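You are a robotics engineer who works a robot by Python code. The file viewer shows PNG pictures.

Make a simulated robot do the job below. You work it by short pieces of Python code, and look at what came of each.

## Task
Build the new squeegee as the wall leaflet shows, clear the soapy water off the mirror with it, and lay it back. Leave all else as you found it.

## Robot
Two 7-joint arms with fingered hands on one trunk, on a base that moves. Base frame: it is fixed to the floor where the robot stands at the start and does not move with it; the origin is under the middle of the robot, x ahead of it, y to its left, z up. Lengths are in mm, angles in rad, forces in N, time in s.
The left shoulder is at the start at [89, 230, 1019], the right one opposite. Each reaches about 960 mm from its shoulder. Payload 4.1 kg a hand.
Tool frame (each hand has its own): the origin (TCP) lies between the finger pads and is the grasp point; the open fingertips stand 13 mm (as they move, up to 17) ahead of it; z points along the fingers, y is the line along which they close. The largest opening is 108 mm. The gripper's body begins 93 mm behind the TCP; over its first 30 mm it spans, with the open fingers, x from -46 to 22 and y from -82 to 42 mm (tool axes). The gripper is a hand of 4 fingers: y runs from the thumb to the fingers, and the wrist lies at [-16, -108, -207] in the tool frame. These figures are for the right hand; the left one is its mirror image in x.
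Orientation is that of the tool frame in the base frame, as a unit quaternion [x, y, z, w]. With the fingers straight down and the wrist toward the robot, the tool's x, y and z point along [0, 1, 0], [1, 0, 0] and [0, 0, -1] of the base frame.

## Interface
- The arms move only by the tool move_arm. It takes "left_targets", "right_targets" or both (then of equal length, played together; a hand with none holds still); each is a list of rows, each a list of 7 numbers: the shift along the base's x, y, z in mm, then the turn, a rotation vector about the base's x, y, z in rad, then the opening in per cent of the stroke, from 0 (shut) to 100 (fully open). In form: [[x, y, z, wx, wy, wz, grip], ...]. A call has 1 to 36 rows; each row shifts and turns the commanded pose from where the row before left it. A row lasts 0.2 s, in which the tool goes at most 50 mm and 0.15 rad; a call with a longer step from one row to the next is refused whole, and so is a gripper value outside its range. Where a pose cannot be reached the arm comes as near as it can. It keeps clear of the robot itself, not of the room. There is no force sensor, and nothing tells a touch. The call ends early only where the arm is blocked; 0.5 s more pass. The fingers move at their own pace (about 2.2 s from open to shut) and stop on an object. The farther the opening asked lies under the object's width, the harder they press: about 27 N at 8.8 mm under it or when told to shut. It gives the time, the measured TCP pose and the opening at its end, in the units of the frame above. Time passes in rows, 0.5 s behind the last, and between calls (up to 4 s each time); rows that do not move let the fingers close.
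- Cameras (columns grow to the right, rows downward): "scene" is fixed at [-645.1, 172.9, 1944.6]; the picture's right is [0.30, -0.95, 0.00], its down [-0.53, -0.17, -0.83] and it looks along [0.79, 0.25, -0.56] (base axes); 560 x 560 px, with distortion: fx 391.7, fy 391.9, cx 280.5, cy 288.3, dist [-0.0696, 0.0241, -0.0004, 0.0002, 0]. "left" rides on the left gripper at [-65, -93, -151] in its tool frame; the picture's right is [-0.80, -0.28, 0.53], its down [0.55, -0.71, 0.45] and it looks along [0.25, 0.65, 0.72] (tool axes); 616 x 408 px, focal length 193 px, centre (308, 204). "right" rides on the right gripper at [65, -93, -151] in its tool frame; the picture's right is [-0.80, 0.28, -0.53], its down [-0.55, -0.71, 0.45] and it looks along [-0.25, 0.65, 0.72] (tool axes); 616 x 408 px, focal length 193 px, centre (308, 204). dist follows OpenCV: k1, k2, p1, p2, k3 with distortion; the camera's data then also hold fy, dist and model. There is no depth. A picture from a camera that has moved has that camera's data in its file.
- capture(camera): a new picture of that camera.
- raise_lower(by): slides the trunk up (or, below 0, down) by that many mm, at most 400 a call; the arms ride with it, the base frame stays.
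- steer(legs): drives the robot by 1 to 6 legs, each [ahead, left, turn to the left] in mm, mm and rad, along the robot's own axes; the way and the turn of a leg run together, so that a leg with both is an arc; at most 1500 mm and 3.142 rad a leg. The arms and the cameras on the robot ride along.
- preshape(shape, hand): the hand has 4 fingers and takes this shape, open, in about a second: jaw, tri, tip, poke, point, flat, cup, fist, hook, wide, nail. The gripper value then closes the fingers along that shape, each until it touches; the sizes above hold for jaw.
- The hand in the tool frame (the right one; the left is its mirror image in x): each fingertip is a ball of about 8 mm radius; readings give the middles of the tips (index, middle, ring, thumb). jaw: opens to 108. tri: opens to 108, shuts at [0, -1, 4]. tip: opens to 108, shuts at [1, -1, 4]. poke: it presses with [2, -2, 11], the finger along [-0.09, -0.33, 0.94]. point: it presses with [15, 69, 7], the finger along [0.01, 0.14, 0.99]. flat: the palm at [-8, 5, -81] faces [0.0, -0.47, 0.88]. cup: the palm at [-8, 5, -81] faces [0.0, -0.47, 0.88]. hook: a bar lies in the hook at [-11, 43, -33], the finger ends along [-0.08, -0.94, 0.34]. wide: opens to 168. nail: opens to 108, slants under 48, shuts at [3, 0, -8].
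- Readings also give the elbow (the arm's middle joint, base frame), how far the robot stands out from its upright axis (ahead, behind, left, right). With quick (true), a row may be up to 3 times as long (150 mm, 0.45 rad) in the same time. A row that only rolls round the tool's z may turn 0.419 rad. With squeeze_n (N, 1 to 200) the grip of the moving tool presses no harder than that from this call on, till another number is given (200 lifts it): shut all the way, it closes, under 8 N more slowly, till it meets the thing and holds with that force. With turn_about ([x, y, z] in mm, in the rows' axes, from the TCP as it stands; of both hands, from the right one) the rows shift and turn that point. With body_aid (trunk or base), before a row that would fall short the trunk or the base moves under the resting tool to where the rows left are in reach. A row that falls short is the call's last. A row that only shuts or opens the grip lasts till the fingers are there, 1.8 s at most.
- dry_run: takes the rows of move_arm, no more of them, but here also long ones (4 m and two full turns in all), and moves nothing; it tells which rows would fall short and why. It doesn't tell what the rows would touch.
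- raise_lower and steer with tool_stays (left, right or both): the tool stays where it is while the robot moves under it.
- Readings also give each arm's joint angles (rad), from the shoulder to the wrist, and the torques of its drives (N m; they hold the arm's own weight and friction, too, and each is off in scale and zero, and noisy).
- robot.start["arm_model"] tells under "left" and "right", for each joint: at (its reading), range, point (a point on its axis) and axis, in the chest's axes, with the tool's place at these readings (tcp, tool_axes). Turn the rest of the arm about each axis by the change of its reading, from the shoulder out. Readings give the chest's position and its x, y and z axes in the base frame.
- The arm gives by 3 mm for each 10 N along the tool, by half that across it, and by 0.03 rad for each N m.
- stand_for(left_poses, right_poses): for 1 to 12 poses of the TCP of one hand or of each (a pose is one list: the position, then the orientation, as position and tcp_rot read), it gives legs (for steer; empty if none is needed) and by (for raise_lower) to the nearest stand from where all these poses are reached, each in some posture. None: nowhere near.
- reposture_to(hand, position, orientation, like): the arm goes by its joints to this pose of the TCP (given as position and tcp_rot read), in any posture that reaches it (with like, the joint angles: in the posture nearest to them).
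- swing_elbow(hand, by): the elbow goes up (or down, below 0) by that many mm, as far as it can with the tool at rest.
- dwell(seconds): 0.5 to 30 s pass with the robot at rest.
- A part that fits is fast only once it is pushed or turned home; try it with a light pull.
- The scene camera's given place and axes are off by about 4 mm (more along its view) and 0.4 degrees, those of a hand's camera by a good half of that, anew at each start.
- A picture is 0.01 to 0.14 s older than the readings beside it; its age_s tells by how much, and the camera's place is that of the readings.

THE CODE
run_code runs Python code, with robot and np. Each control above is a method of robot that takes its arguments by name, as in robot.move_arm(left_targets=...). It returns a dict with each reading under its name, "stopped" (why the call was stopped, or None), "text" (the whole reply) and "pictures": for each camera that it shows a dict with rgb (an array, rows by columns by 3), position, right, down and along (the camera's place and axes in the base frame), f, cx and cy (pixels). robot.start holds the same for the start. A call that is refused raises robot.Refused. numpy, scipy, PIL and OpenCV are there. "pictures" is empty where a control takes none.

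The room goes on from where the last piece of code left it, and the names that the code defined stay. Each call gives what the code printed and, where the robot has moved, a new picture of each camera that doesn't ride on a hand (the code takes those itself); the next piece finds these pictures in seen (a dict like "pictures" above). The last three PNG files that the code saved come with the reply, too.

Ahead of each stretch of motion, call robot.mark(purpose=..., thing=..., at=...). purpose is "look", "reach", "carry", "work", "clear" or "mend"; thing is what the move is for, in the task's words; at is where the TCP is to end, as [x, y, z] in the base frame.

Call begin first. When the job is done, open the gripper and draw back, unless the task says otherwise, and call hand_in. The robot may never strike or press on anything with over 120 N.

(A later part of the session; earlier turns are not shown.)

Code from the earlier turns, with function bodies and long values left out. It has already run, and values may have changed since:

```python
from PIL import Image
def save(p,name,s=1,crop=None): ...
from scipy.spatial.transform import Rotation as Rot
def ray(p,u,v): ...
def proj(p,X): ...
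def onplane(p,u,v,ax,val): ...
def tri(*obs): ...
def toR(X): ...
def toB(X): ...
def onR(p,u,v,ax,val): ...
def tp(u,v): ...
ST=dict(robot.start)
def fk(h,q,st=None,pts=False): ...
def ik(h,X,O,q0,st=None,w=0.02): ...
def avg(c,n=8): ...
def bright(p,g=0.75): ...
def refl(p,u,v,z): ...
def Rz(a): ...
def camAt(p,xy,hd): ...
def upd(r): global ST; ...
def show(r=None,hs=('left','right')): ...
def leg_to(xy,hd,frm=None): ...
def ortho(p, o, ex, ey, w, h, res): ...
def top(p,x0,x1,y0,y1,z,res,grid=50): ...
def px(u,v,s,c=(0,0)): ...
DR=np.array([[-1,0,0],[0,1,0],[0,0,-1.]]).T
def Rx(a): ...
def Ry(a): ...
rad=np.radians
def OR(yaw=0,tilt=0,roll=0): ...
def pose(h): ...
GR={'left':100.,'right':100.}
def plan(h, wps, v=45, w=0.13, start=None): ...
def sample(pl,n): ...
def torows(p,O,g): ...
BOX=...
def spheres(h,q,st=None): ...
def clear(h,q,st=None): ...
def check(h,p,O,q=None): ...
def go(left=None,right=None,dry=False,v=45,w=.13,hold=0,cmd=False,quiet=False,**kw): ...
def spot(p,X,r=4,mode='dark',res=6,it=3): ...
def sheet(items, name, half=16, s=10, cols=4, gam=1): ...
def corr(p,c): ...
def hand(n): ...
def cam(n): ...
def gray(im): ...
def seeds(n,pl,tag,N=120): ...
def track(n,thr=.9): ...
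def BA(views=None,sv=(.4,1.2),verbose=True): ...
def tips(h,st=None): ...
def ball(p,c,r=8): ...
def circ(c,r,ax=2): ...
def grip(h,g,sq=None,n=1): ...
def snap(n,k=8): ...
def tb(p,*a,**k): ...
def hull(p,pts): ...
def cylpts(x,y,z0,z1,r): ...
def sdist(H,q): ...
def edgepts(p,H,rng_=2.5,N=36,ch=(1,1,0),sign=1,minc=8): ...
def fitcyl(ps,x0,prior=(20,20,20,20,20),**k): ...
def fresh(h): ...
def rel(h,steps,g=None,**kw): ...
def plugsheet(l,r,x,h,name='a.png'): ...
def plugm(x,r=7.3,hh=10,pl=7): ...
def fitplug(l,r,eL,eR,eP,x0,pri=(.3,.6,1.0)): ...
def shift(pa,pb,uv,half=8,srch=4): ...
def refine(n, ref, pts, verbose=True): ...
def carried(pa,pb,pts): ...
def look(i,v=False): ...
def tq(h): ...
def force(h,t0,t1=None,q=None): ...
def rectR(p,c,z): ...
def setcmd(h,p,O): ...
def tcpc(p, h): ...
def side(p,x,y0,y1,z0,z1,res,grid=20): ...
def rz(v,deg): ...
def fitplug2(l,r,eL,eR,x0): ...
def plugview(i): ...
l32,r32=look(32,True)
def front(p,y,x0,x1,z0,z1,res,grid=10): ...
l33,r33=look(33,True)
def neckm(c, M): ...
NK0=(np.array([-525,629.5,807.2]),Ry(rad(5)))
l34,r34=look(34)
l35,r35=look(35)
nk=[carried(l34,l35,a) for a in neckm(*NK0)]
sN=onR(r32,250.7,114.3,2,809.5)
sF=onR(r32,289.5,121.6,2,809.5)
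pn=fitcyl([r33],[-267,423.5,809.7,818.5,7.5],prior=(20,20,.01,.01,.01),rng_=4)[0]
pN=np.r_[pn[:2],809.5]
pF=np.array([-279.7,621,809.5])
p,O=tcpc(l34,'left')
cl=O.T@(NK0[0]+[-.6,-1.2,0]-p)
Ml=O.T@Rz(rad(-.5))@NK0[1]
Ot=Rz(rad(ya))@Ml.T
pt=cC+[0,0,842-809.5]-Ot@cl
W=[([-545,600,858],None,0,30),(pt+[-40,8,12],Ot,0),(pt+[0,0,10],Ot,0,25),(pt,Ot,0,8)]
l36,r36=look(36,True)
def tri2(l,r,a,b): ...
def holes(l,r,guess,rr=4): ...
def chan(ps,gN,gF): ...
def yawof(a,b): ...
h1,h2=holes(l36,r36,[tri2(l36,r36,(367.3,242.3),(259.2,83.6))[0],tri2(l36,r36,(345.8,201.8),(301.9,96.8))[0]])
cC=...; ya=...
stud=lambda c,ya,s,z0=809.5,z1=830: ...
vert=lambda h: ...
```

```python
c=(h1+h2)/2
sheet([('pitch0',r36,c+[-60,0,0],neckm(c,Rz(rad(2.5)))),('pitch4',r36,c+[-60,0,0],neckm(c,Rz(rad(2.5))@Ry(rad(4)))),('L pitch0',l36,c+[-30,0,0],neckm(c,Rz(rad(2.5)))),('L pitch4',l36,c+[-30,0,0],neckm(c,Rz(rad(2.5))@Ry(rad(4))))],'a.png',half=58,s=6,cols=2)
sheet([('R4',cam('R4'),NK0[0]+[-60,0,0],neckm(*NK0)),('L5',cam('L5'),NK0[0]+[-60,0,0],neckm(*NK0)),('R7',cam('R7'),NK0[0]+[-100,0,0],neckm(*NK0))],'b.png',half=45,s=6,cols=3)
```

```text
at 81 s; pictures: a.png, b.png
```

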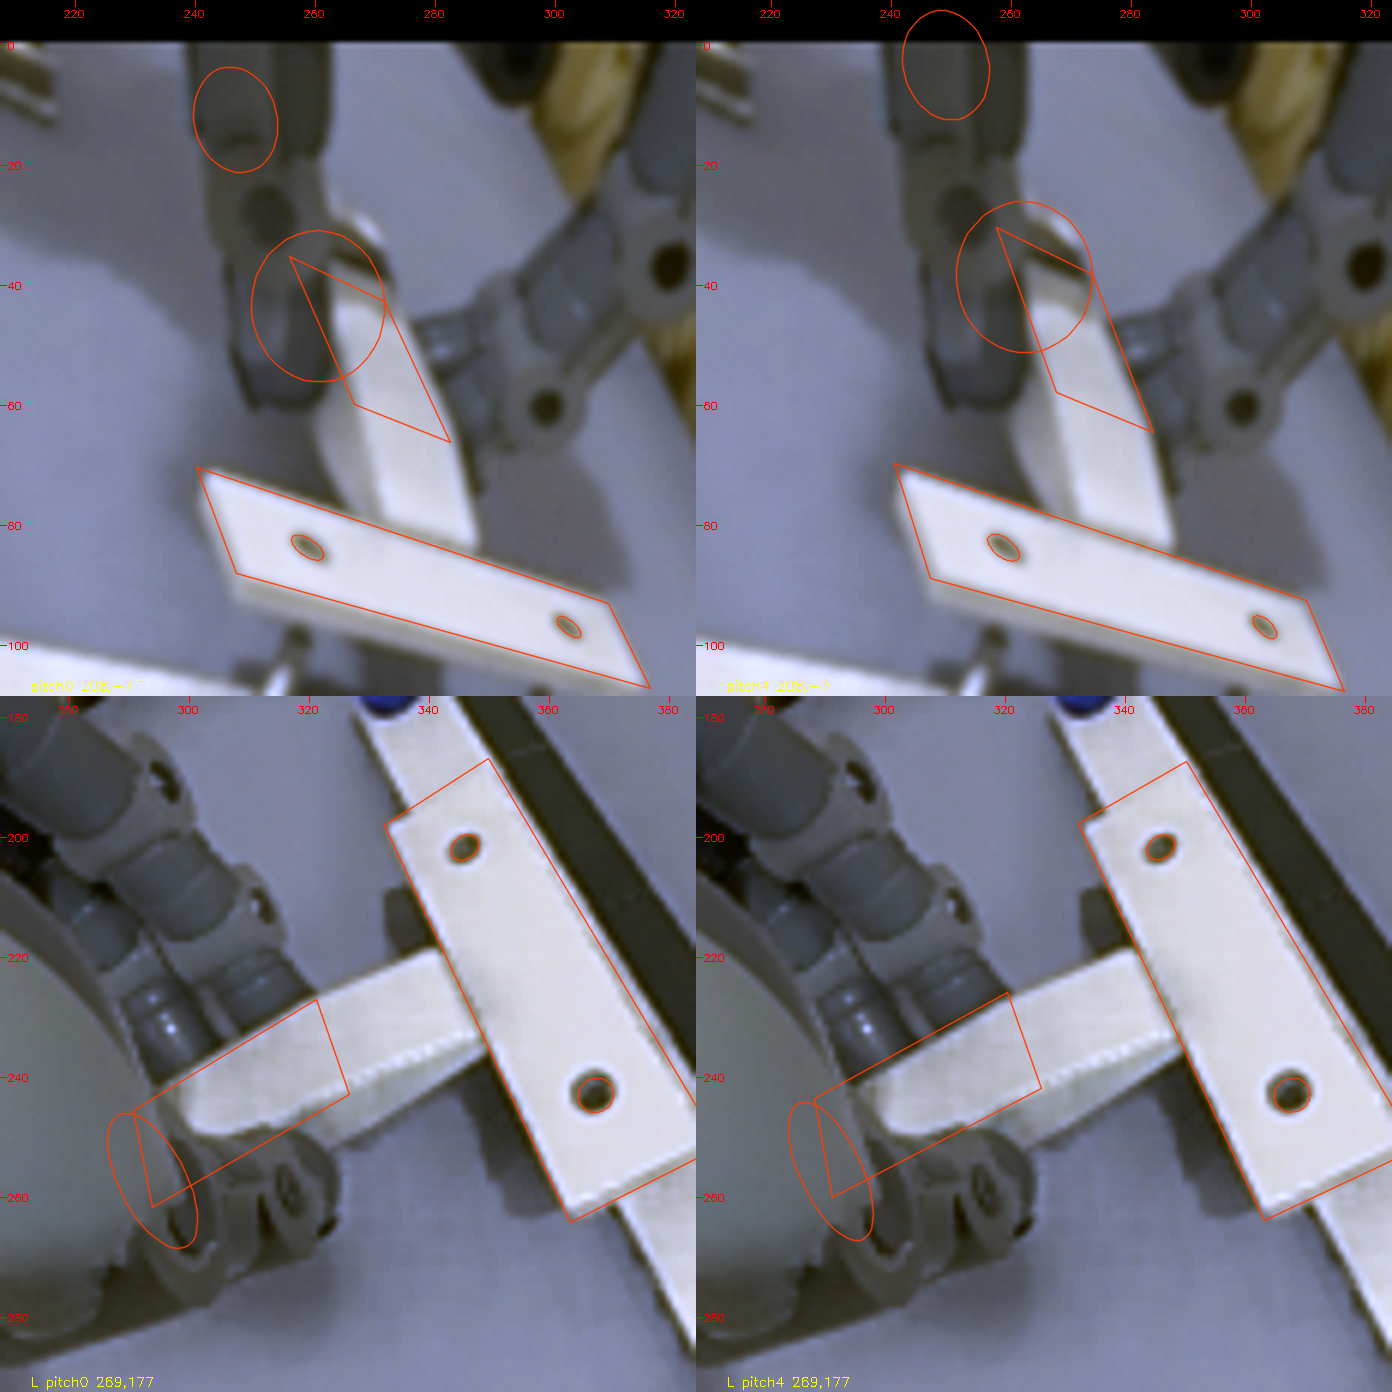

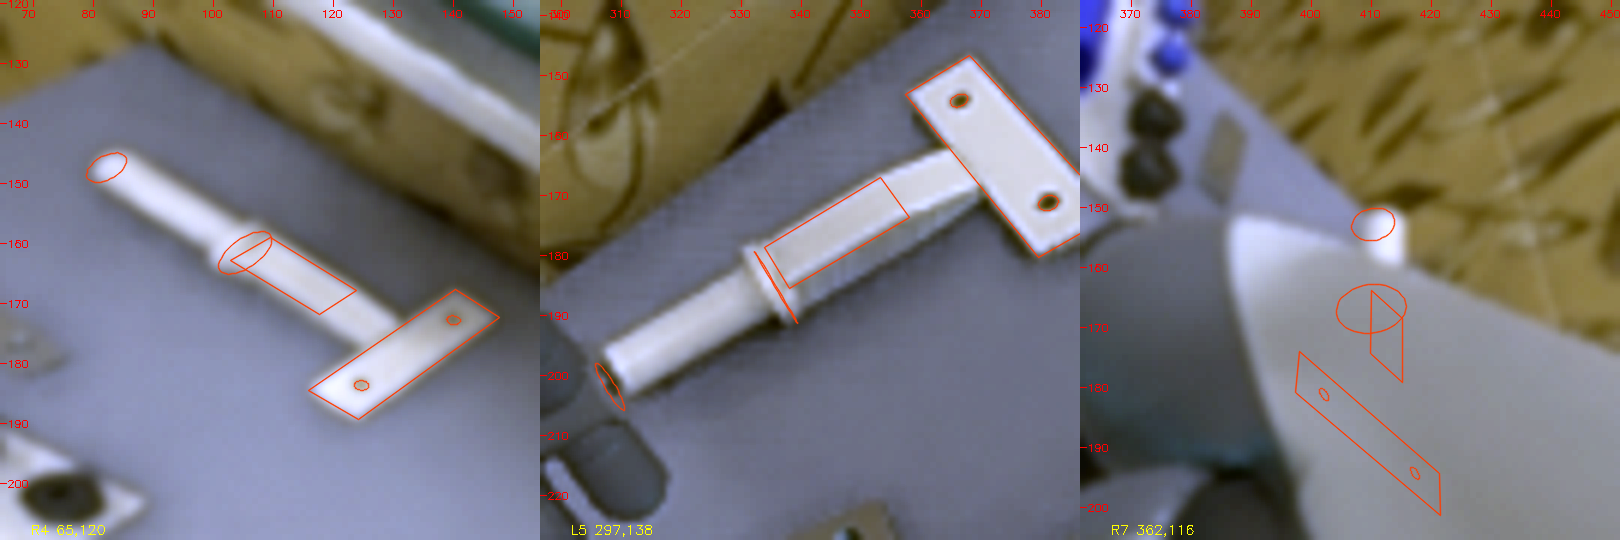

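```python
def corr_move(h,c,d,dyaw,p):
    # shift point c by d and turn about it; p = TCP
    return np.array(d,float)+(Rz(rad(dyaw))@(p-c)-(p-c))
d=corr_move('left',c,[.1,3.2,0],1.1,tcpc(l36,'left')[0])
rel('left',[[d[0],d[1],-2,0,0,rad(1.1)],[0,0,-3],[0,0,0]])
l37,r37=look(37,True)
h1,h2=holes(l37,r37,[h1+[.5,3,-5],h2+[-.5,3,-5]]);c=(h1+h2)/2
cC,ya=chan([l37,r37],pN,pF);print('to go',cC-c,ya-yawof(h1,h2))
sheet([('R',r37,cC+[0,0,20],stud(cC,ya,1)+stud(cC,ya,-1)+[vert(h1),vert(h2)])],'a.png',half=44,s=10)
```

```text
left at [-321.2  521.8  840.7] gap 13.0 tips [[-10.4, 11.3, 4.4], [9.1, 13.2, 4.1], [27.1, -4.8, -70.3], [0.2, -15.7, 3.1]]
L37 38 [1.  0.3 0.1 1.5 0.4 0.1] 0.10416832790819797
R37 79 [-1.   0.2 -0.6  0.8  1.5  1.5] 0.06675300567425779
 hole [-271.7  497.6  838.4] 0.17 [368. 244.] [260.3  89.7]
 hole [-273.9  545.2  838.4] 0.02 [347.2 202.2] [301.6 101.5]
 channel [-273.   521.9  809.5] yaw 3.58 len 197.6 [array([-266.9,  423.3,  809.5]), array([-279.2,  620.5,  809.5])]
to go [ -0.3   0.6 -28.9] 0.9620048970658486
at 82 s; pictures: scene, a.png
```

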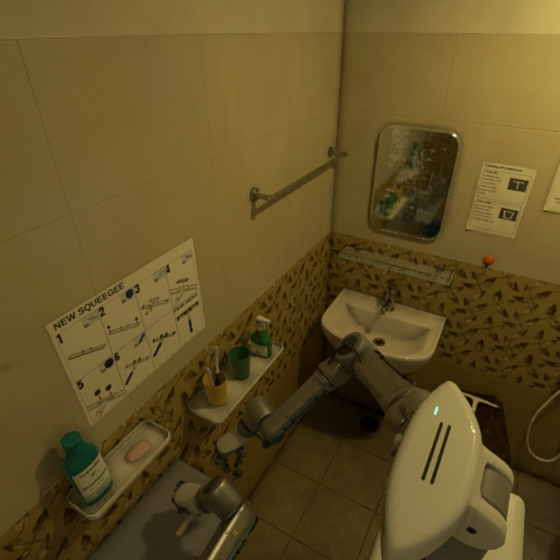

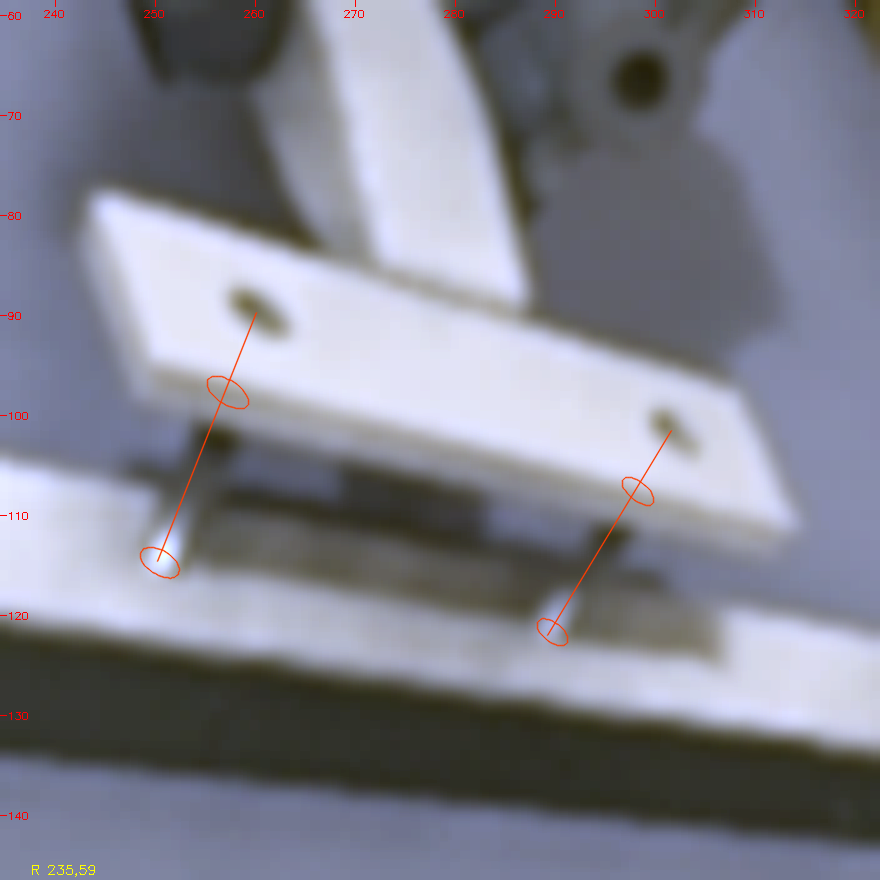

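```python
robot.mark(purpose='work',thing='neck onto the studs',at=list(toB([-321,521,818])))
t0=tq('left')
d=corr_move('left',c,[-.3,.6,0],.9,tcpc(l37,'left')[0])
rel('left',[[d[0],d[1],-1,0,0,rad(.9)],[0,0,-2],[0,0,-2],[0,0,-2.5],[0,0,-2.5],[0,0,0]])
print('force',force('left',t0))
l38,r38=look(38,True);print(tcpc(l38,'left')[0]-tcpc(l37,'left')[0],'neck in L',shift(l37,l38,(347,203),8),shift(l37,l38,(368,244),8))
cC,ya=chan([l38,r38],pN,pF)
sheet([('L',l38,cC+[0,0,20]),('R',r38,cC+[0,0,16],stud(cC,ya,1)+stud(cC,ya,-1))],'a.png',half=44,s=9)
```

```text
left at [-320.9  521.9  830. ] gap 12.9 tips [[-10.4, 11.3, 4.4], [9.4, 12.4, 3.8], [27.1, -4.8, -70.3], [0.2, -15.7, 3.1]]
force [ 0.6 -0.1  0.5]
L38 43 [-0.2  0.6  1.1  3.9 -0.5 -0.6] 0.09775713267893593
R38 81 [-1.   0.2 -0.6  0.8  1.5  1.4] 0.07415277728419056
[ -0.5  -0.2 -10.7] neck in L (array([-0.8, -0.8]), 0.716) (array([-0.2,  0.1]), 0.873)
 channel [-273.2  522.   809.5] yaw 3.58 len 197.6 [array([-267.1,  423.4,  809.5]), array([-279.4,  620.6,  809.5])]
at 84 s; pictures: scene, a.png
```

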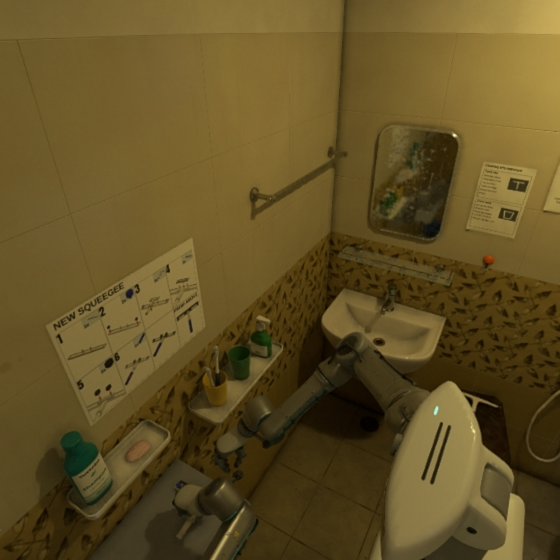

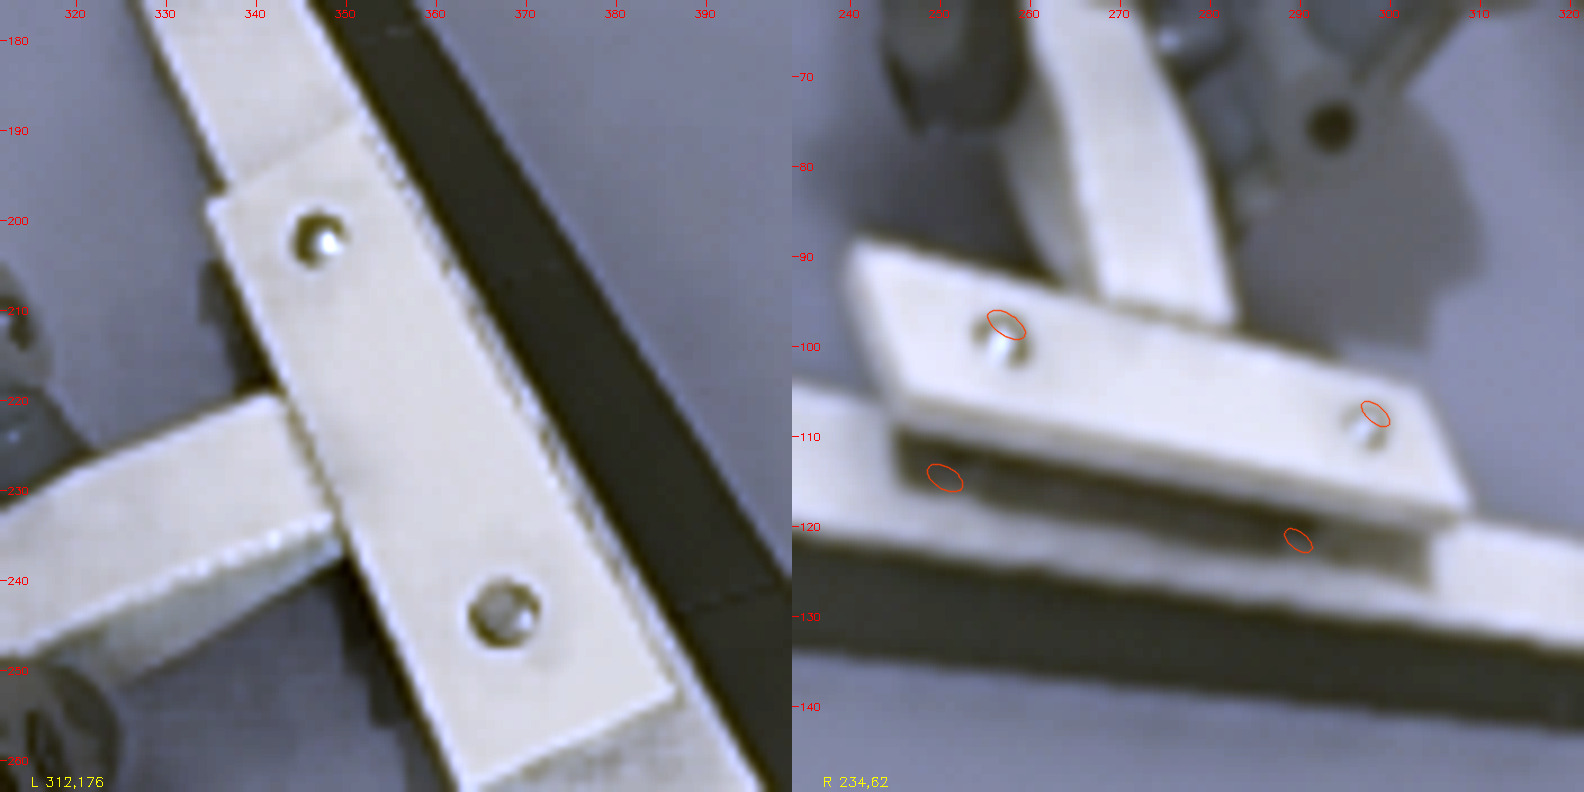

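```python
rel('left',[[0,0,-4],[0,0,-4],[0,0,-3],[0,0,-2.3],[0,0,0]])
print('force',force('left',t0))
l39,r39=look(39,True);print(tcpc(l39,'left')[0]-tcpc(l37,'left')[0],'neck in L',shift(l38,l39,(336,199),4),shift(l38,l39,(384,251),4))
cC,ya=chan([l39,r39],pN,pF)
nm=neckm(cC+[0,0,6],Rz(rad(ya)))
sheet([('L',l39,cC+[0,0,8],nm[:3]),('R',r39,cC+[0,0,10],nm[:3])],'a.png',half=44,s=9)
```

```text
left at [-320.3  520.4  818.2] gap 12.2 tips [[-10.4, 11.3, 4.4], [9.0, 13.5, 3.9], [27.1, -4.8, -70.3], [0.2, -15.7, 3.1]]
force [1.  1.7 0. ]
L39 42 [ 0.3  0.3  0.5 -1.5 -0.1  3.2] 0.1000051934672399
R39 82 [-1.1  0.2 -0.6  0.9  1.5  1.4] 0.075188345492748
[  0.4  -0.4 -23.6] neck in L (array([1.6, 4. ]), 0.507) (array([-2.1,  0.6]), 0.861)
 channel [-273.   521.9  809.5] yaw 3.64 len 197.7 [array([-266.7,  423.3,  809.5]), array([-279.3,  620.6,  809.5])]
at 85 s; pictures: scene, a.png
```

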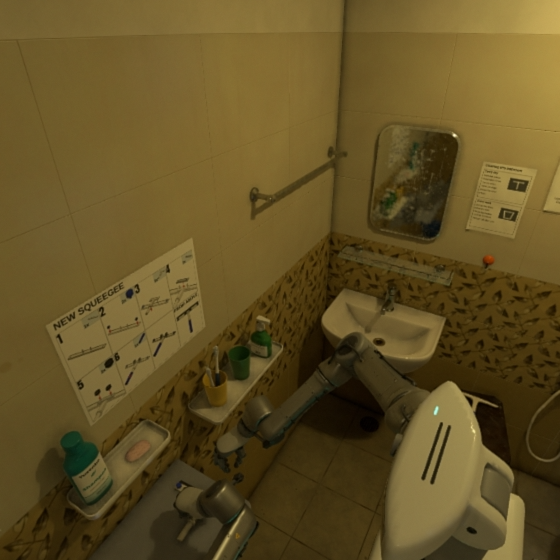

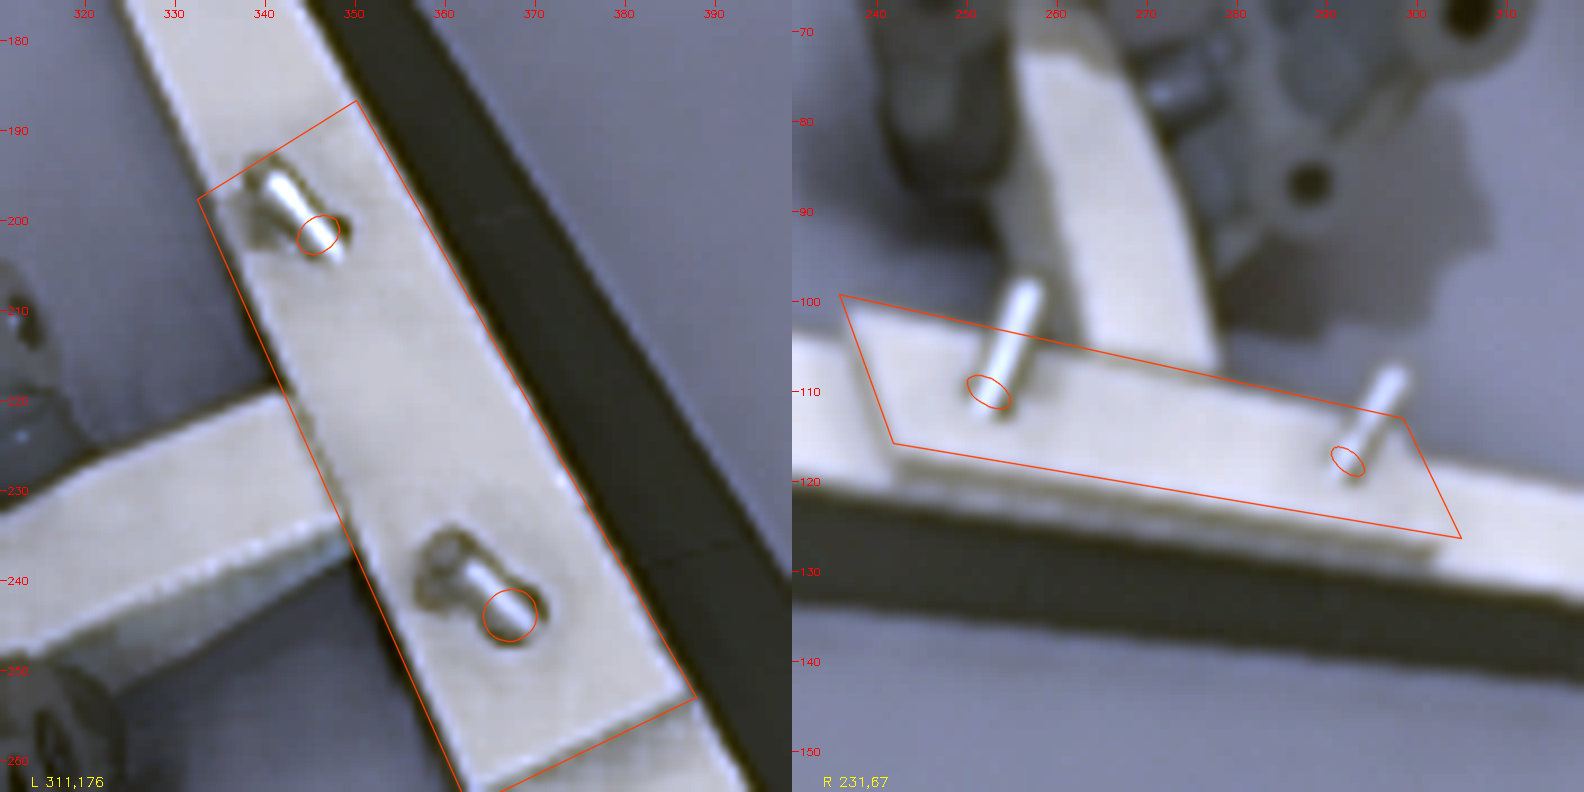

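```python
rel('left',[[0,0,-.8]])
robot.mark(purpose='clear',thing='neck of the new squeegee',at=list(toB([-330,520,865])))
grip('left',26)
rel('left',[[0,0,12],[-3,0,18],[-10,0,20]],40)
r=upd(robot.preshape(shape='nail',hand='left'));GR['left']=100;print(ST['left_fingertips'])
l40,r40=look(40,True)
cC,ya=chan([l40,r40],pN,pF)
nm=neckm(cC+[0,0,5],Rz(rad(ya)))
sheet([('L',l40,cC+[-50,0,8],nm),('R',r40,cC+[-50,0,10],nm)],'a.png',half=70,s=5)
for X in([-658,559,803],[-611,553,803]):
    ob=[(cam(v),*spot(cam(v),X,4)[0]) for v in('L4','L5','R4')];Xb,e=tri(*ob);print(toR(Xb),e)
Image.fromarray(np.vstack([tb(cam(n),-690,-570,500,580,803,8,10) for n in('L5','L33')])).save('b.png')
sc=avg('scene',3);sp=spheres('left',ST['left_joint angles'])
sheet([('scene',sc,sp[6][0],[ball(sc,c,r) for c,r,n in sp if n in('wrist','wrist7','fore')])],'c.png',half=60,s=7)
```

```text
left at [-319.7  521.5  816.4] gap 12.5 tips [[-10.4, 11.3, 4.4], [9.0, 13.5, 3.9], [27.1, -4.8, -70.3], [0.2, -15.7, 3.1]]
left gap 28.2 at [-319.6  521.4  816. ] tips [[-9.9, 20.7, 4.9], [9.7, 22.4, 3.8], [27.3, -6.6, -59.9], [0.5, -22.2, 3.0]]
left at [-334.8  520.5  866.7] gap 42.0 tips [[-10.3, 28.7, 4.9], [8.7, 29.7, 4.5], [27.2, -8.0, -59.9], [1.8, -28.6, 2.4]]
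[[0.0, 62.6, 3.2], [9.5, -4.1, -48.9], [27.2, -8.0, -59.9], [7.4, -61.0, 2.2]]
L40 46 [ 1.4 -0.   1.3 -0.1 -0.7  0.2] 0.09030412847323532
R40 81 [-1.1  0.2 -0.6  0.8  1.5  1.5] 0.07269927896103923
 channel [-273.1  522.1  809.5] yaw 3.6 len 197.7 [array([-266.9,  423.4,  809.5]), array([-279.3,  620.7,  809.5])]
[-659.2  557.   808. ] [0.8 1.  0.8]
[-612.2  551.4  805.1] [0.6 0.5 0.4]
at 90 s; pictures: scene, a.png, b.png, c.png
```

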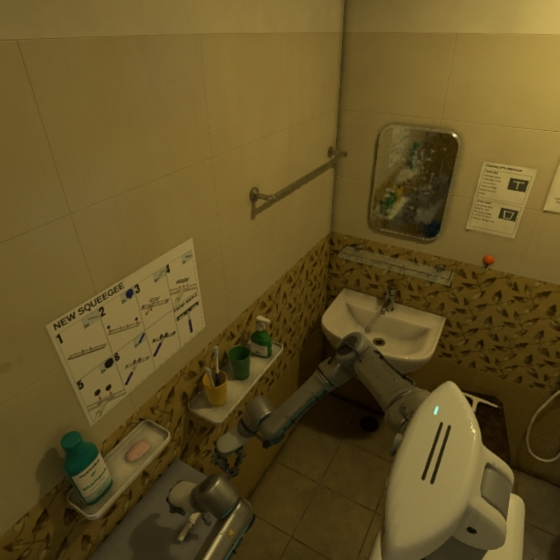

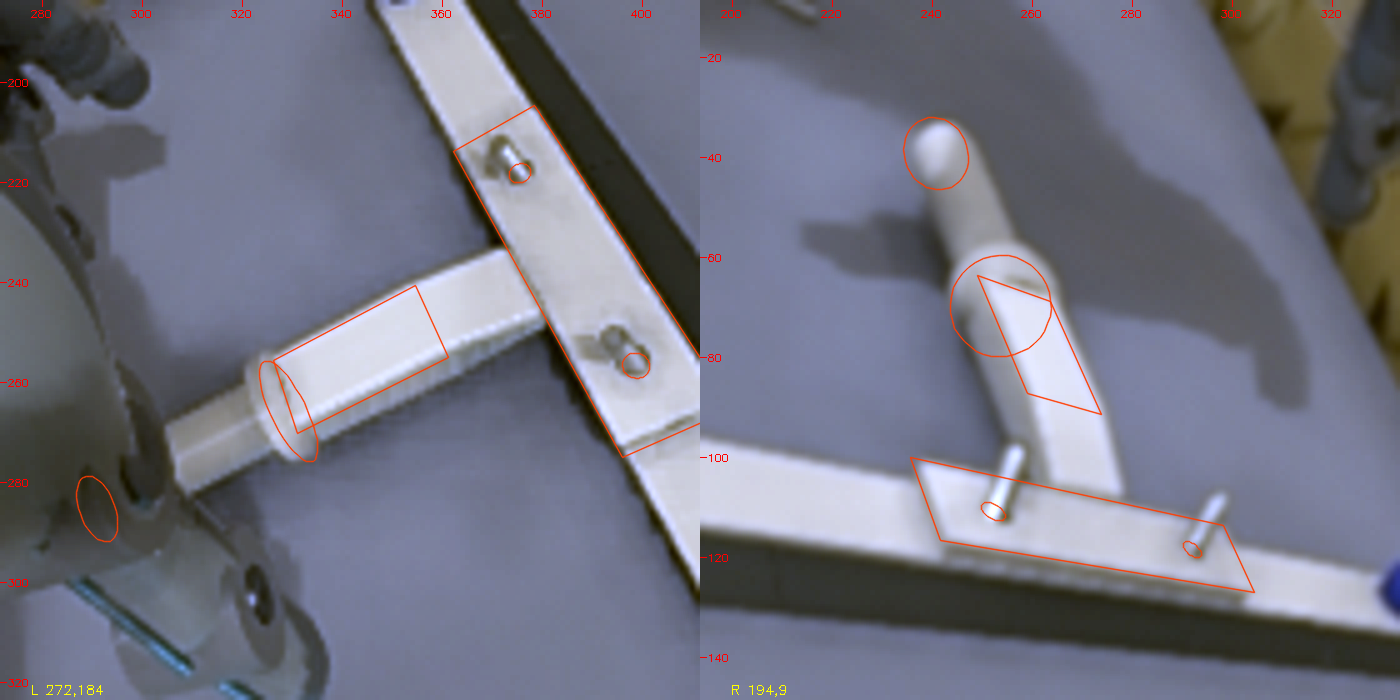

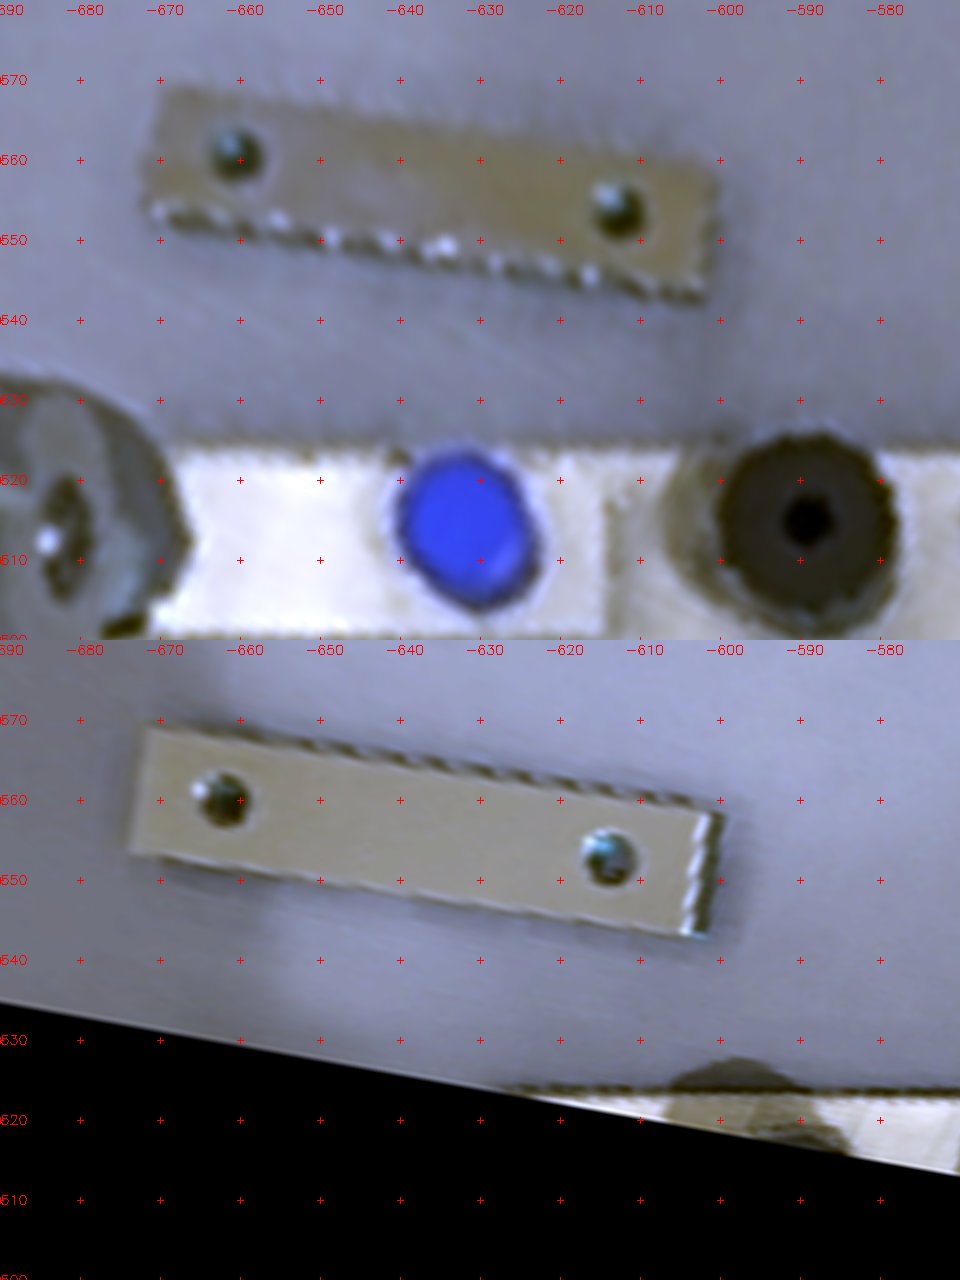

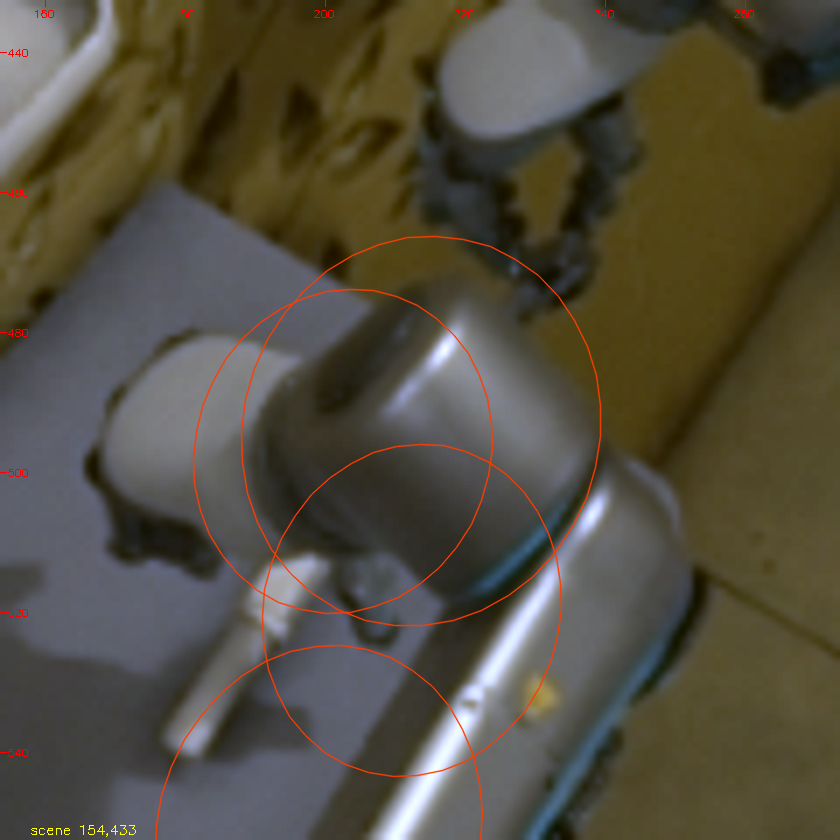

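```python
def spheres(h,q,st=None):
    X,O,ps=fk(h,q,st,True);sg=1 if h=='right' else -1
    q2=np.array(q,float);q2[4]+=1e-3;a=Rot.from_matrix(fk(h,q2,st)[1]@O.T).as_rotvec()*1e3;f=ps[4]+a*((ps[5]-ps[4])@a);f=f+(f-ps[5])*.15
    out=[(ps[1]+(ps[3]-ps[1])*t,65,'upper') for t in(.5,1)]+[(ps[4]+(f-ps[4])*t,46,'fore') for t in(0,.33,.66,1)]+[(ps[5],54,'wrist'),(ps[6],45,'wrist7')]
    out+=[(X+O@np.array([sg*x,y,z]),r,n) for x,y,z,r,n in[(65,-93,-151,25,'cam'),(-13,-40,-120,40,'body'),(-13,5,-90,38,'body'),(-10,28,-40,28,'fing')]]
    return [(toR(c),r,n) for c,r,n in out]
BOX['soap']=([-527,600,1046],[-262,700,1075]);BOX['wall']=([-1500,697,0],[1000,900,2500])
robot.mark(purpose='reach',thing='metal clamp plate',at=list(toB([-637,556,810])))
setcmd('left',*tcpc(l40,'left'))
W=[([-420,530,868],OR(-3,2),60),([-600,553,860],OR(-8.3),26),([-638,556.3,845],OR(-8.3),25,30),([-638,556.3,830],OR(-8.3),25,12)]
go(left=W,cmd=True,hold=1)
l41,r41=look(41,True);tl=tips('left');print(ST['left_fingertips'],tcpc(l41,'left')[0],tl)
def platem(c,M):
    b=np.array([[-8,-35,0],[8,-35,0],[8,35,0],[-8,35,0],[-8,-35,0.]])
    return [a@M.T+c for a in(b,circ([0,24,0],2.6),circ([0,-24,0],2.6))]
PM0=(np.array([-636.3,556,805]),Rz(rad(90-8.3)))
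sheet([('L',l41,[-636,556,812],platem(*PM0)+[ball(l41,c,7.5) for c in tl[[0,3]]]),('L',l41,[-636,556,812])],'a.png',half=50,s=8)
```

```text
left at [-637.3  556.4  830.5] err [0.7 0.1 0.5] rot err deg [ 0.1 -0.2  0.3] gap 28.7 q [0.735, 0.904, -1.297, 1.742, 0.351, -0.867, 1.265] clear (46, 'fing', 'table')
["left joints allow a turn about the tool's z of: [0.698, -2.269]"]
L41 52 [-0.2  1.4  0.9  0.8  1.8 -1.1] 0.07531856171822778
R41 86 [-1.4 -1.2  0.3 -1.9  1.4  0.6] 0.06731532881556745
[[-1.1, 21.8, -8.0], [10.8, -4.0, -51.1], [27.2, -8.3, -58.6], [0.7, -22.6, -8.6]] [-637.7  556.4  830.1] [[-633.2  577.8  838.6]
 [-648.7  553.8  881.6]
 [-665.6  551.8  889. ]
 [-641.1  534.1  839. ]]
at 92 s; pictures: scene, a.png
```

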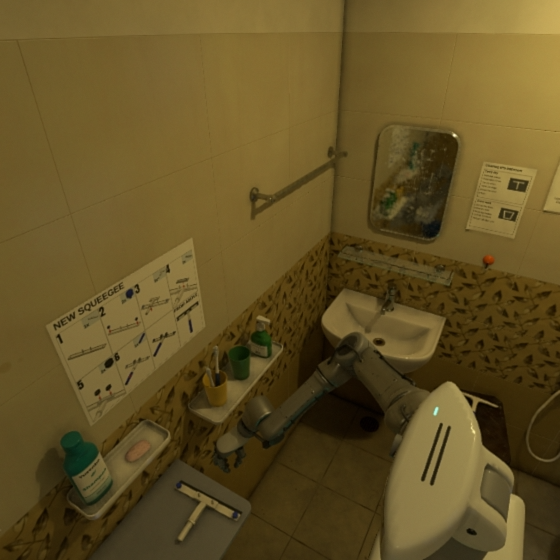

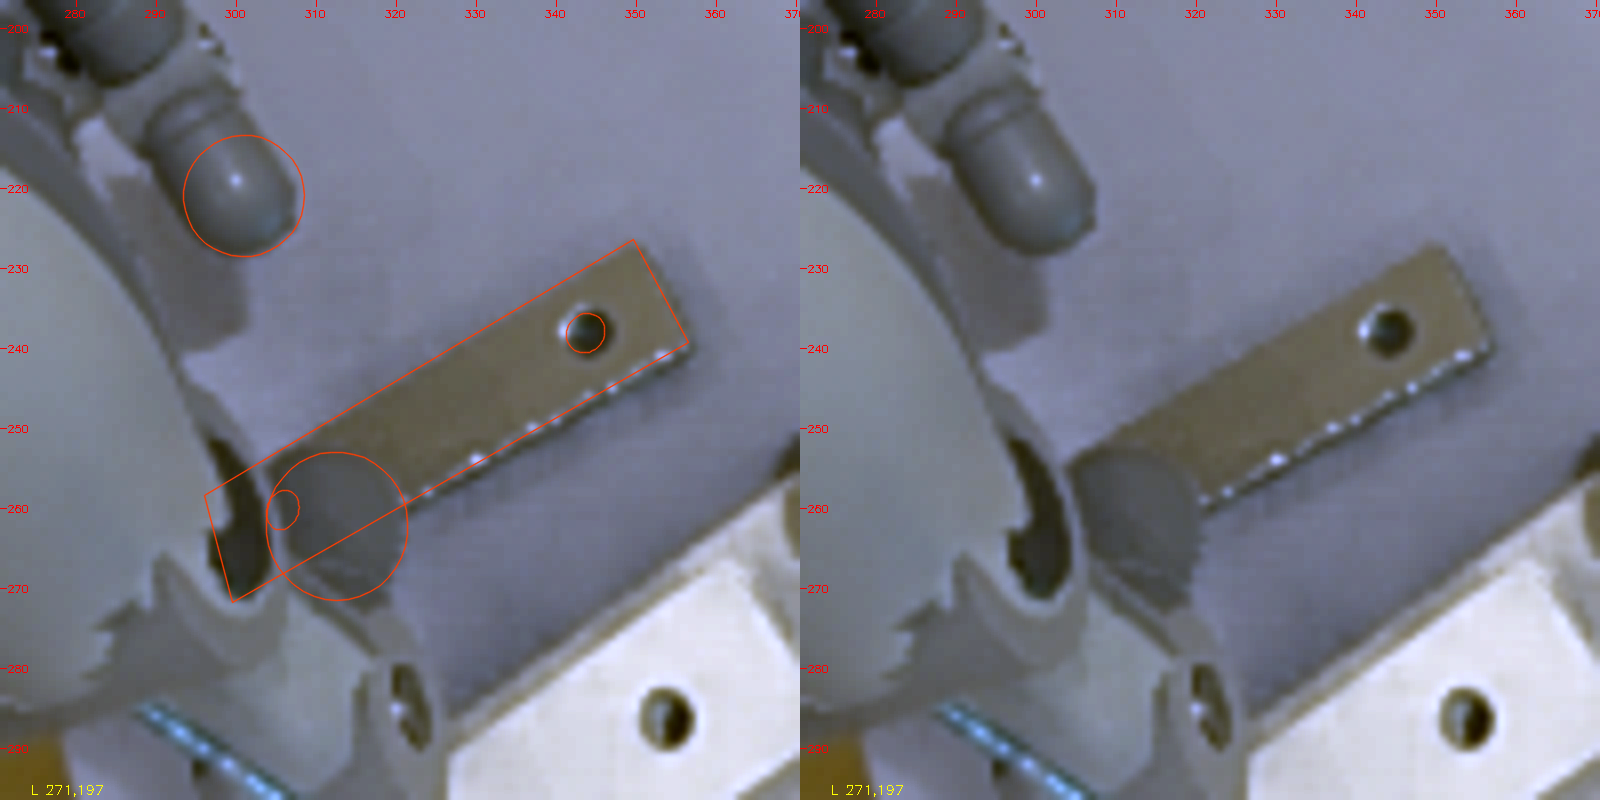

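```python
def intool(p,h,uv,xt):
    X,O=tcpc(p,h);o,d=ray(p,*uv);o=O.T@(toR(o)-X);d=O.T@toR(d);return o+d*(xt-o[0])/d[0]
for xt in(-9,-7,-5): print('nail',intool(l41,'left',(322.3,284.7),xt),'tri',intool(cam('L21'),'left',(317,262),xt))
for uv in[(326,290),(345,277),(362,266)]: print('block far edge',onR(l41,*uv,2,812))
print(tri2(l41,cam('L22'),(353.7,286.3),(329.2,254.6)), spot(l41,[-627.5,507.5,812],4)[1], spot(cam('L11'),[-627.5,507.5,812],4)[1])
print([ (v,spot(cam(v),[-627.5,507.5,812],4)[1]) for v in('L11','L20','L22')])
```

```text
nail [ -9.  -48.6 -25.9] tri [ -9.  -30.4 -21.7]
nail [ -7.  -47.1 -21.4] tri [ -7.  -28.2 -17. ]
nail [ -5.  -45.5 -16.9] tri [ -5.  -26.  -12.4]
block far edge [-651.6  518.8  812. ]
block far edge [-630.2  518.   812. ]
block far edge [-612.2  517.   812. ]
(array([-633.6,  485.3,  863.1]), 19.19) [-627.4  507.1  812. ] [-628.1  508.9  812. ]
[('L11', array([-628.1,  508.9,  812. ])), ('L20', array([-627.6,  507.8,  812. ])), ('L22', array([-627.5,  507.6,  812. ]))]
at 92 s; pictures: none, as the robot has not moved
```

```python
t0=tq('left')
rel('left',[[.1,1,-10],[0,0,-9],[0,0,-5],[0,0,-2.8],[0,0,0]],19)
print('force',force('left',t0))
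l42,r42=look(42);tl=tips('left');print(tcpc(l42,'left')[0],tl[[0,3]])
sheet([('L',l42,[-636,556,806],platem(*PM0)),('L',l42,[-636,556,806])],'a.png',half=50,s=8)
```

```text
left at [-637.7  557.8  803.2] gap 20.4 tips [[-2.0, 18.2, -7.2], [9.2, -3.9, -51.3], [26.7, -7.9, -59.8], [-1.2, -17.5, -8.8]]
force [ 0.9 -1.2  1.6]
[-638.   557.1  803.9] [[-633.2  575.5  810.4]
 [-638.9  540.3  812. ]]
at 93 s; pictures: scene, a.png
```

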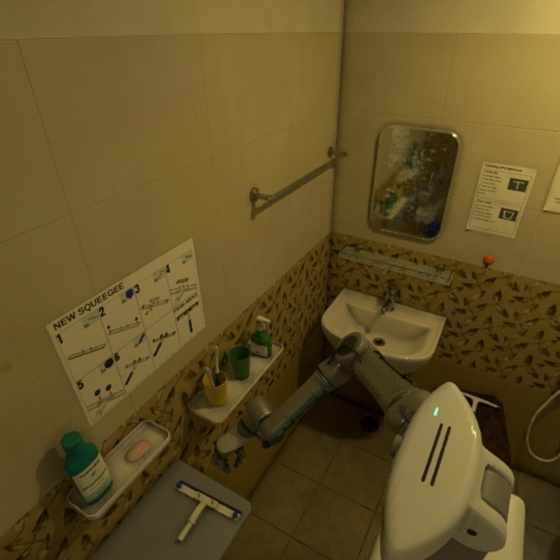

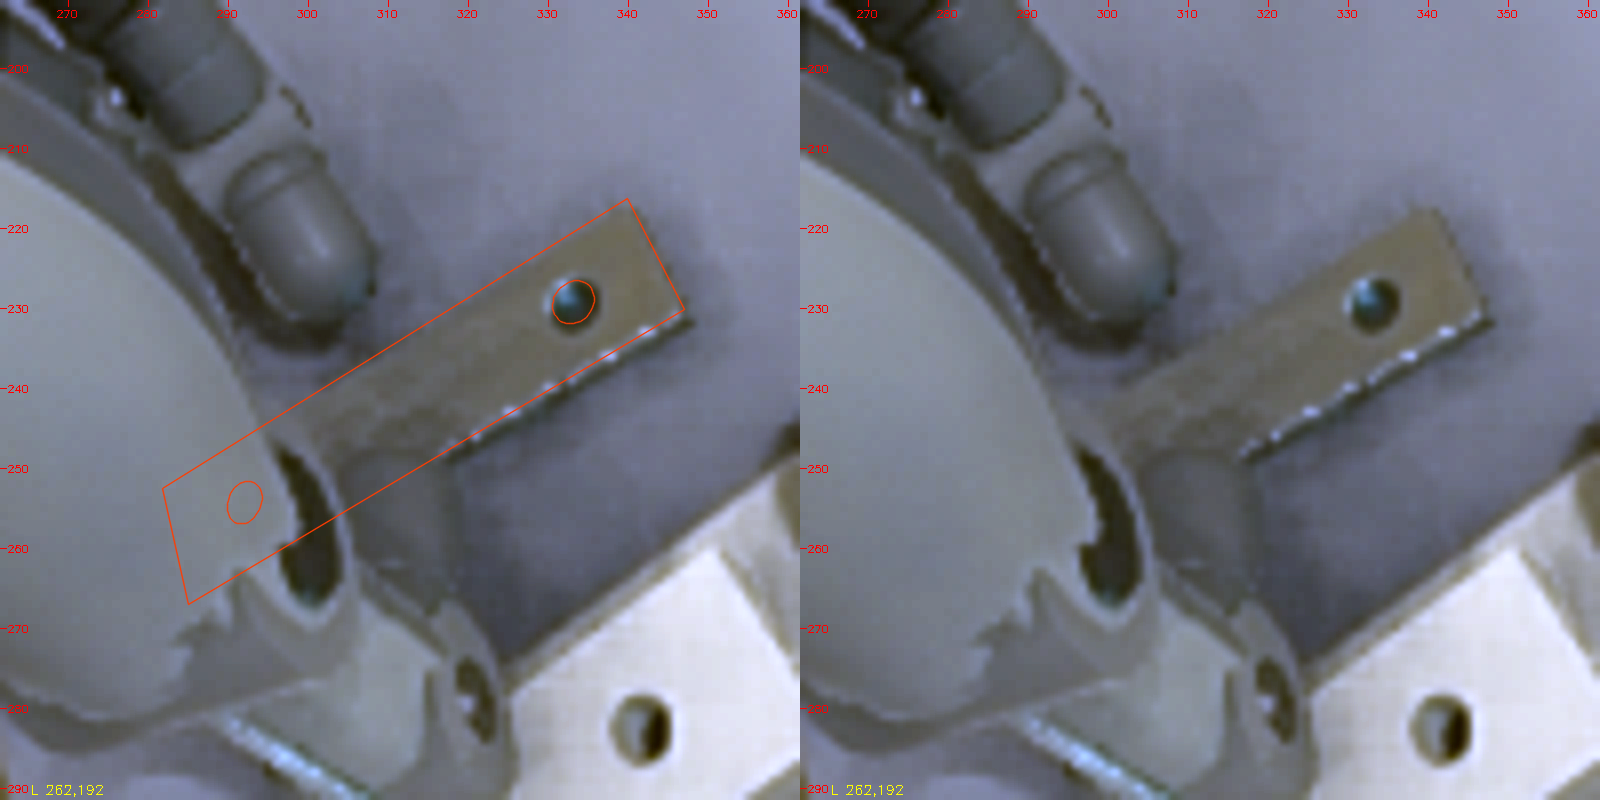

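```python
rel('left',[[.5,2,-1.8],[.2,1.3,-2.2]])
print('force',force('left',t0))
grip('left',0,5)
print('force',force('left',t0))
l43,r43=look(43);print(tcpc(l43,'left')[0])
robot.mark(purpose='carry',thing='metal clamp plate',at=list(toB([-273,522,820])))
rel('left',[[0,0,4],[0,0,8],[0,0,8],[0,0,0]])
l44,r44=look(44);print(tcpc(l44,'left')[0])
sheet([('shut',l43,(315,240),platem(*PM0)),('lift',l44,(315,240))],'a.png',half=50,s=8)
```

```text
left at [-637.3  560.2  801.4] gap 19.9 tips [[-2.0, 18.2, -7.2], [9.2, -3.9, -51.3], [26.7, -7.9, -59.8], [0.8, -19.9, -8.5]]
force [-2.3 -5.4 10.2]
left gap 10.3 at [-637.3  560.5  800.8] tips [[-2.4, 12.4, -8.0], [9.5, -4.3, -56.2], [27.2, -8.0, -64.7], [-1.0, -13.8, -9.6]]
force [-0.4 -2.5  5.2]
[-637.3  560.6  801.1]
left at [-637.   560.7  819.5] gap 8.8 tips [[-2.4, 12.4, -8.0], [8.9, -3.3, -61.9], [26.8, -6.0, -69.4], [-1.1, -12.5, -7.8]]
[-637.5  560.4  819.3]
at 97 s; pictures: scene, a.png
```

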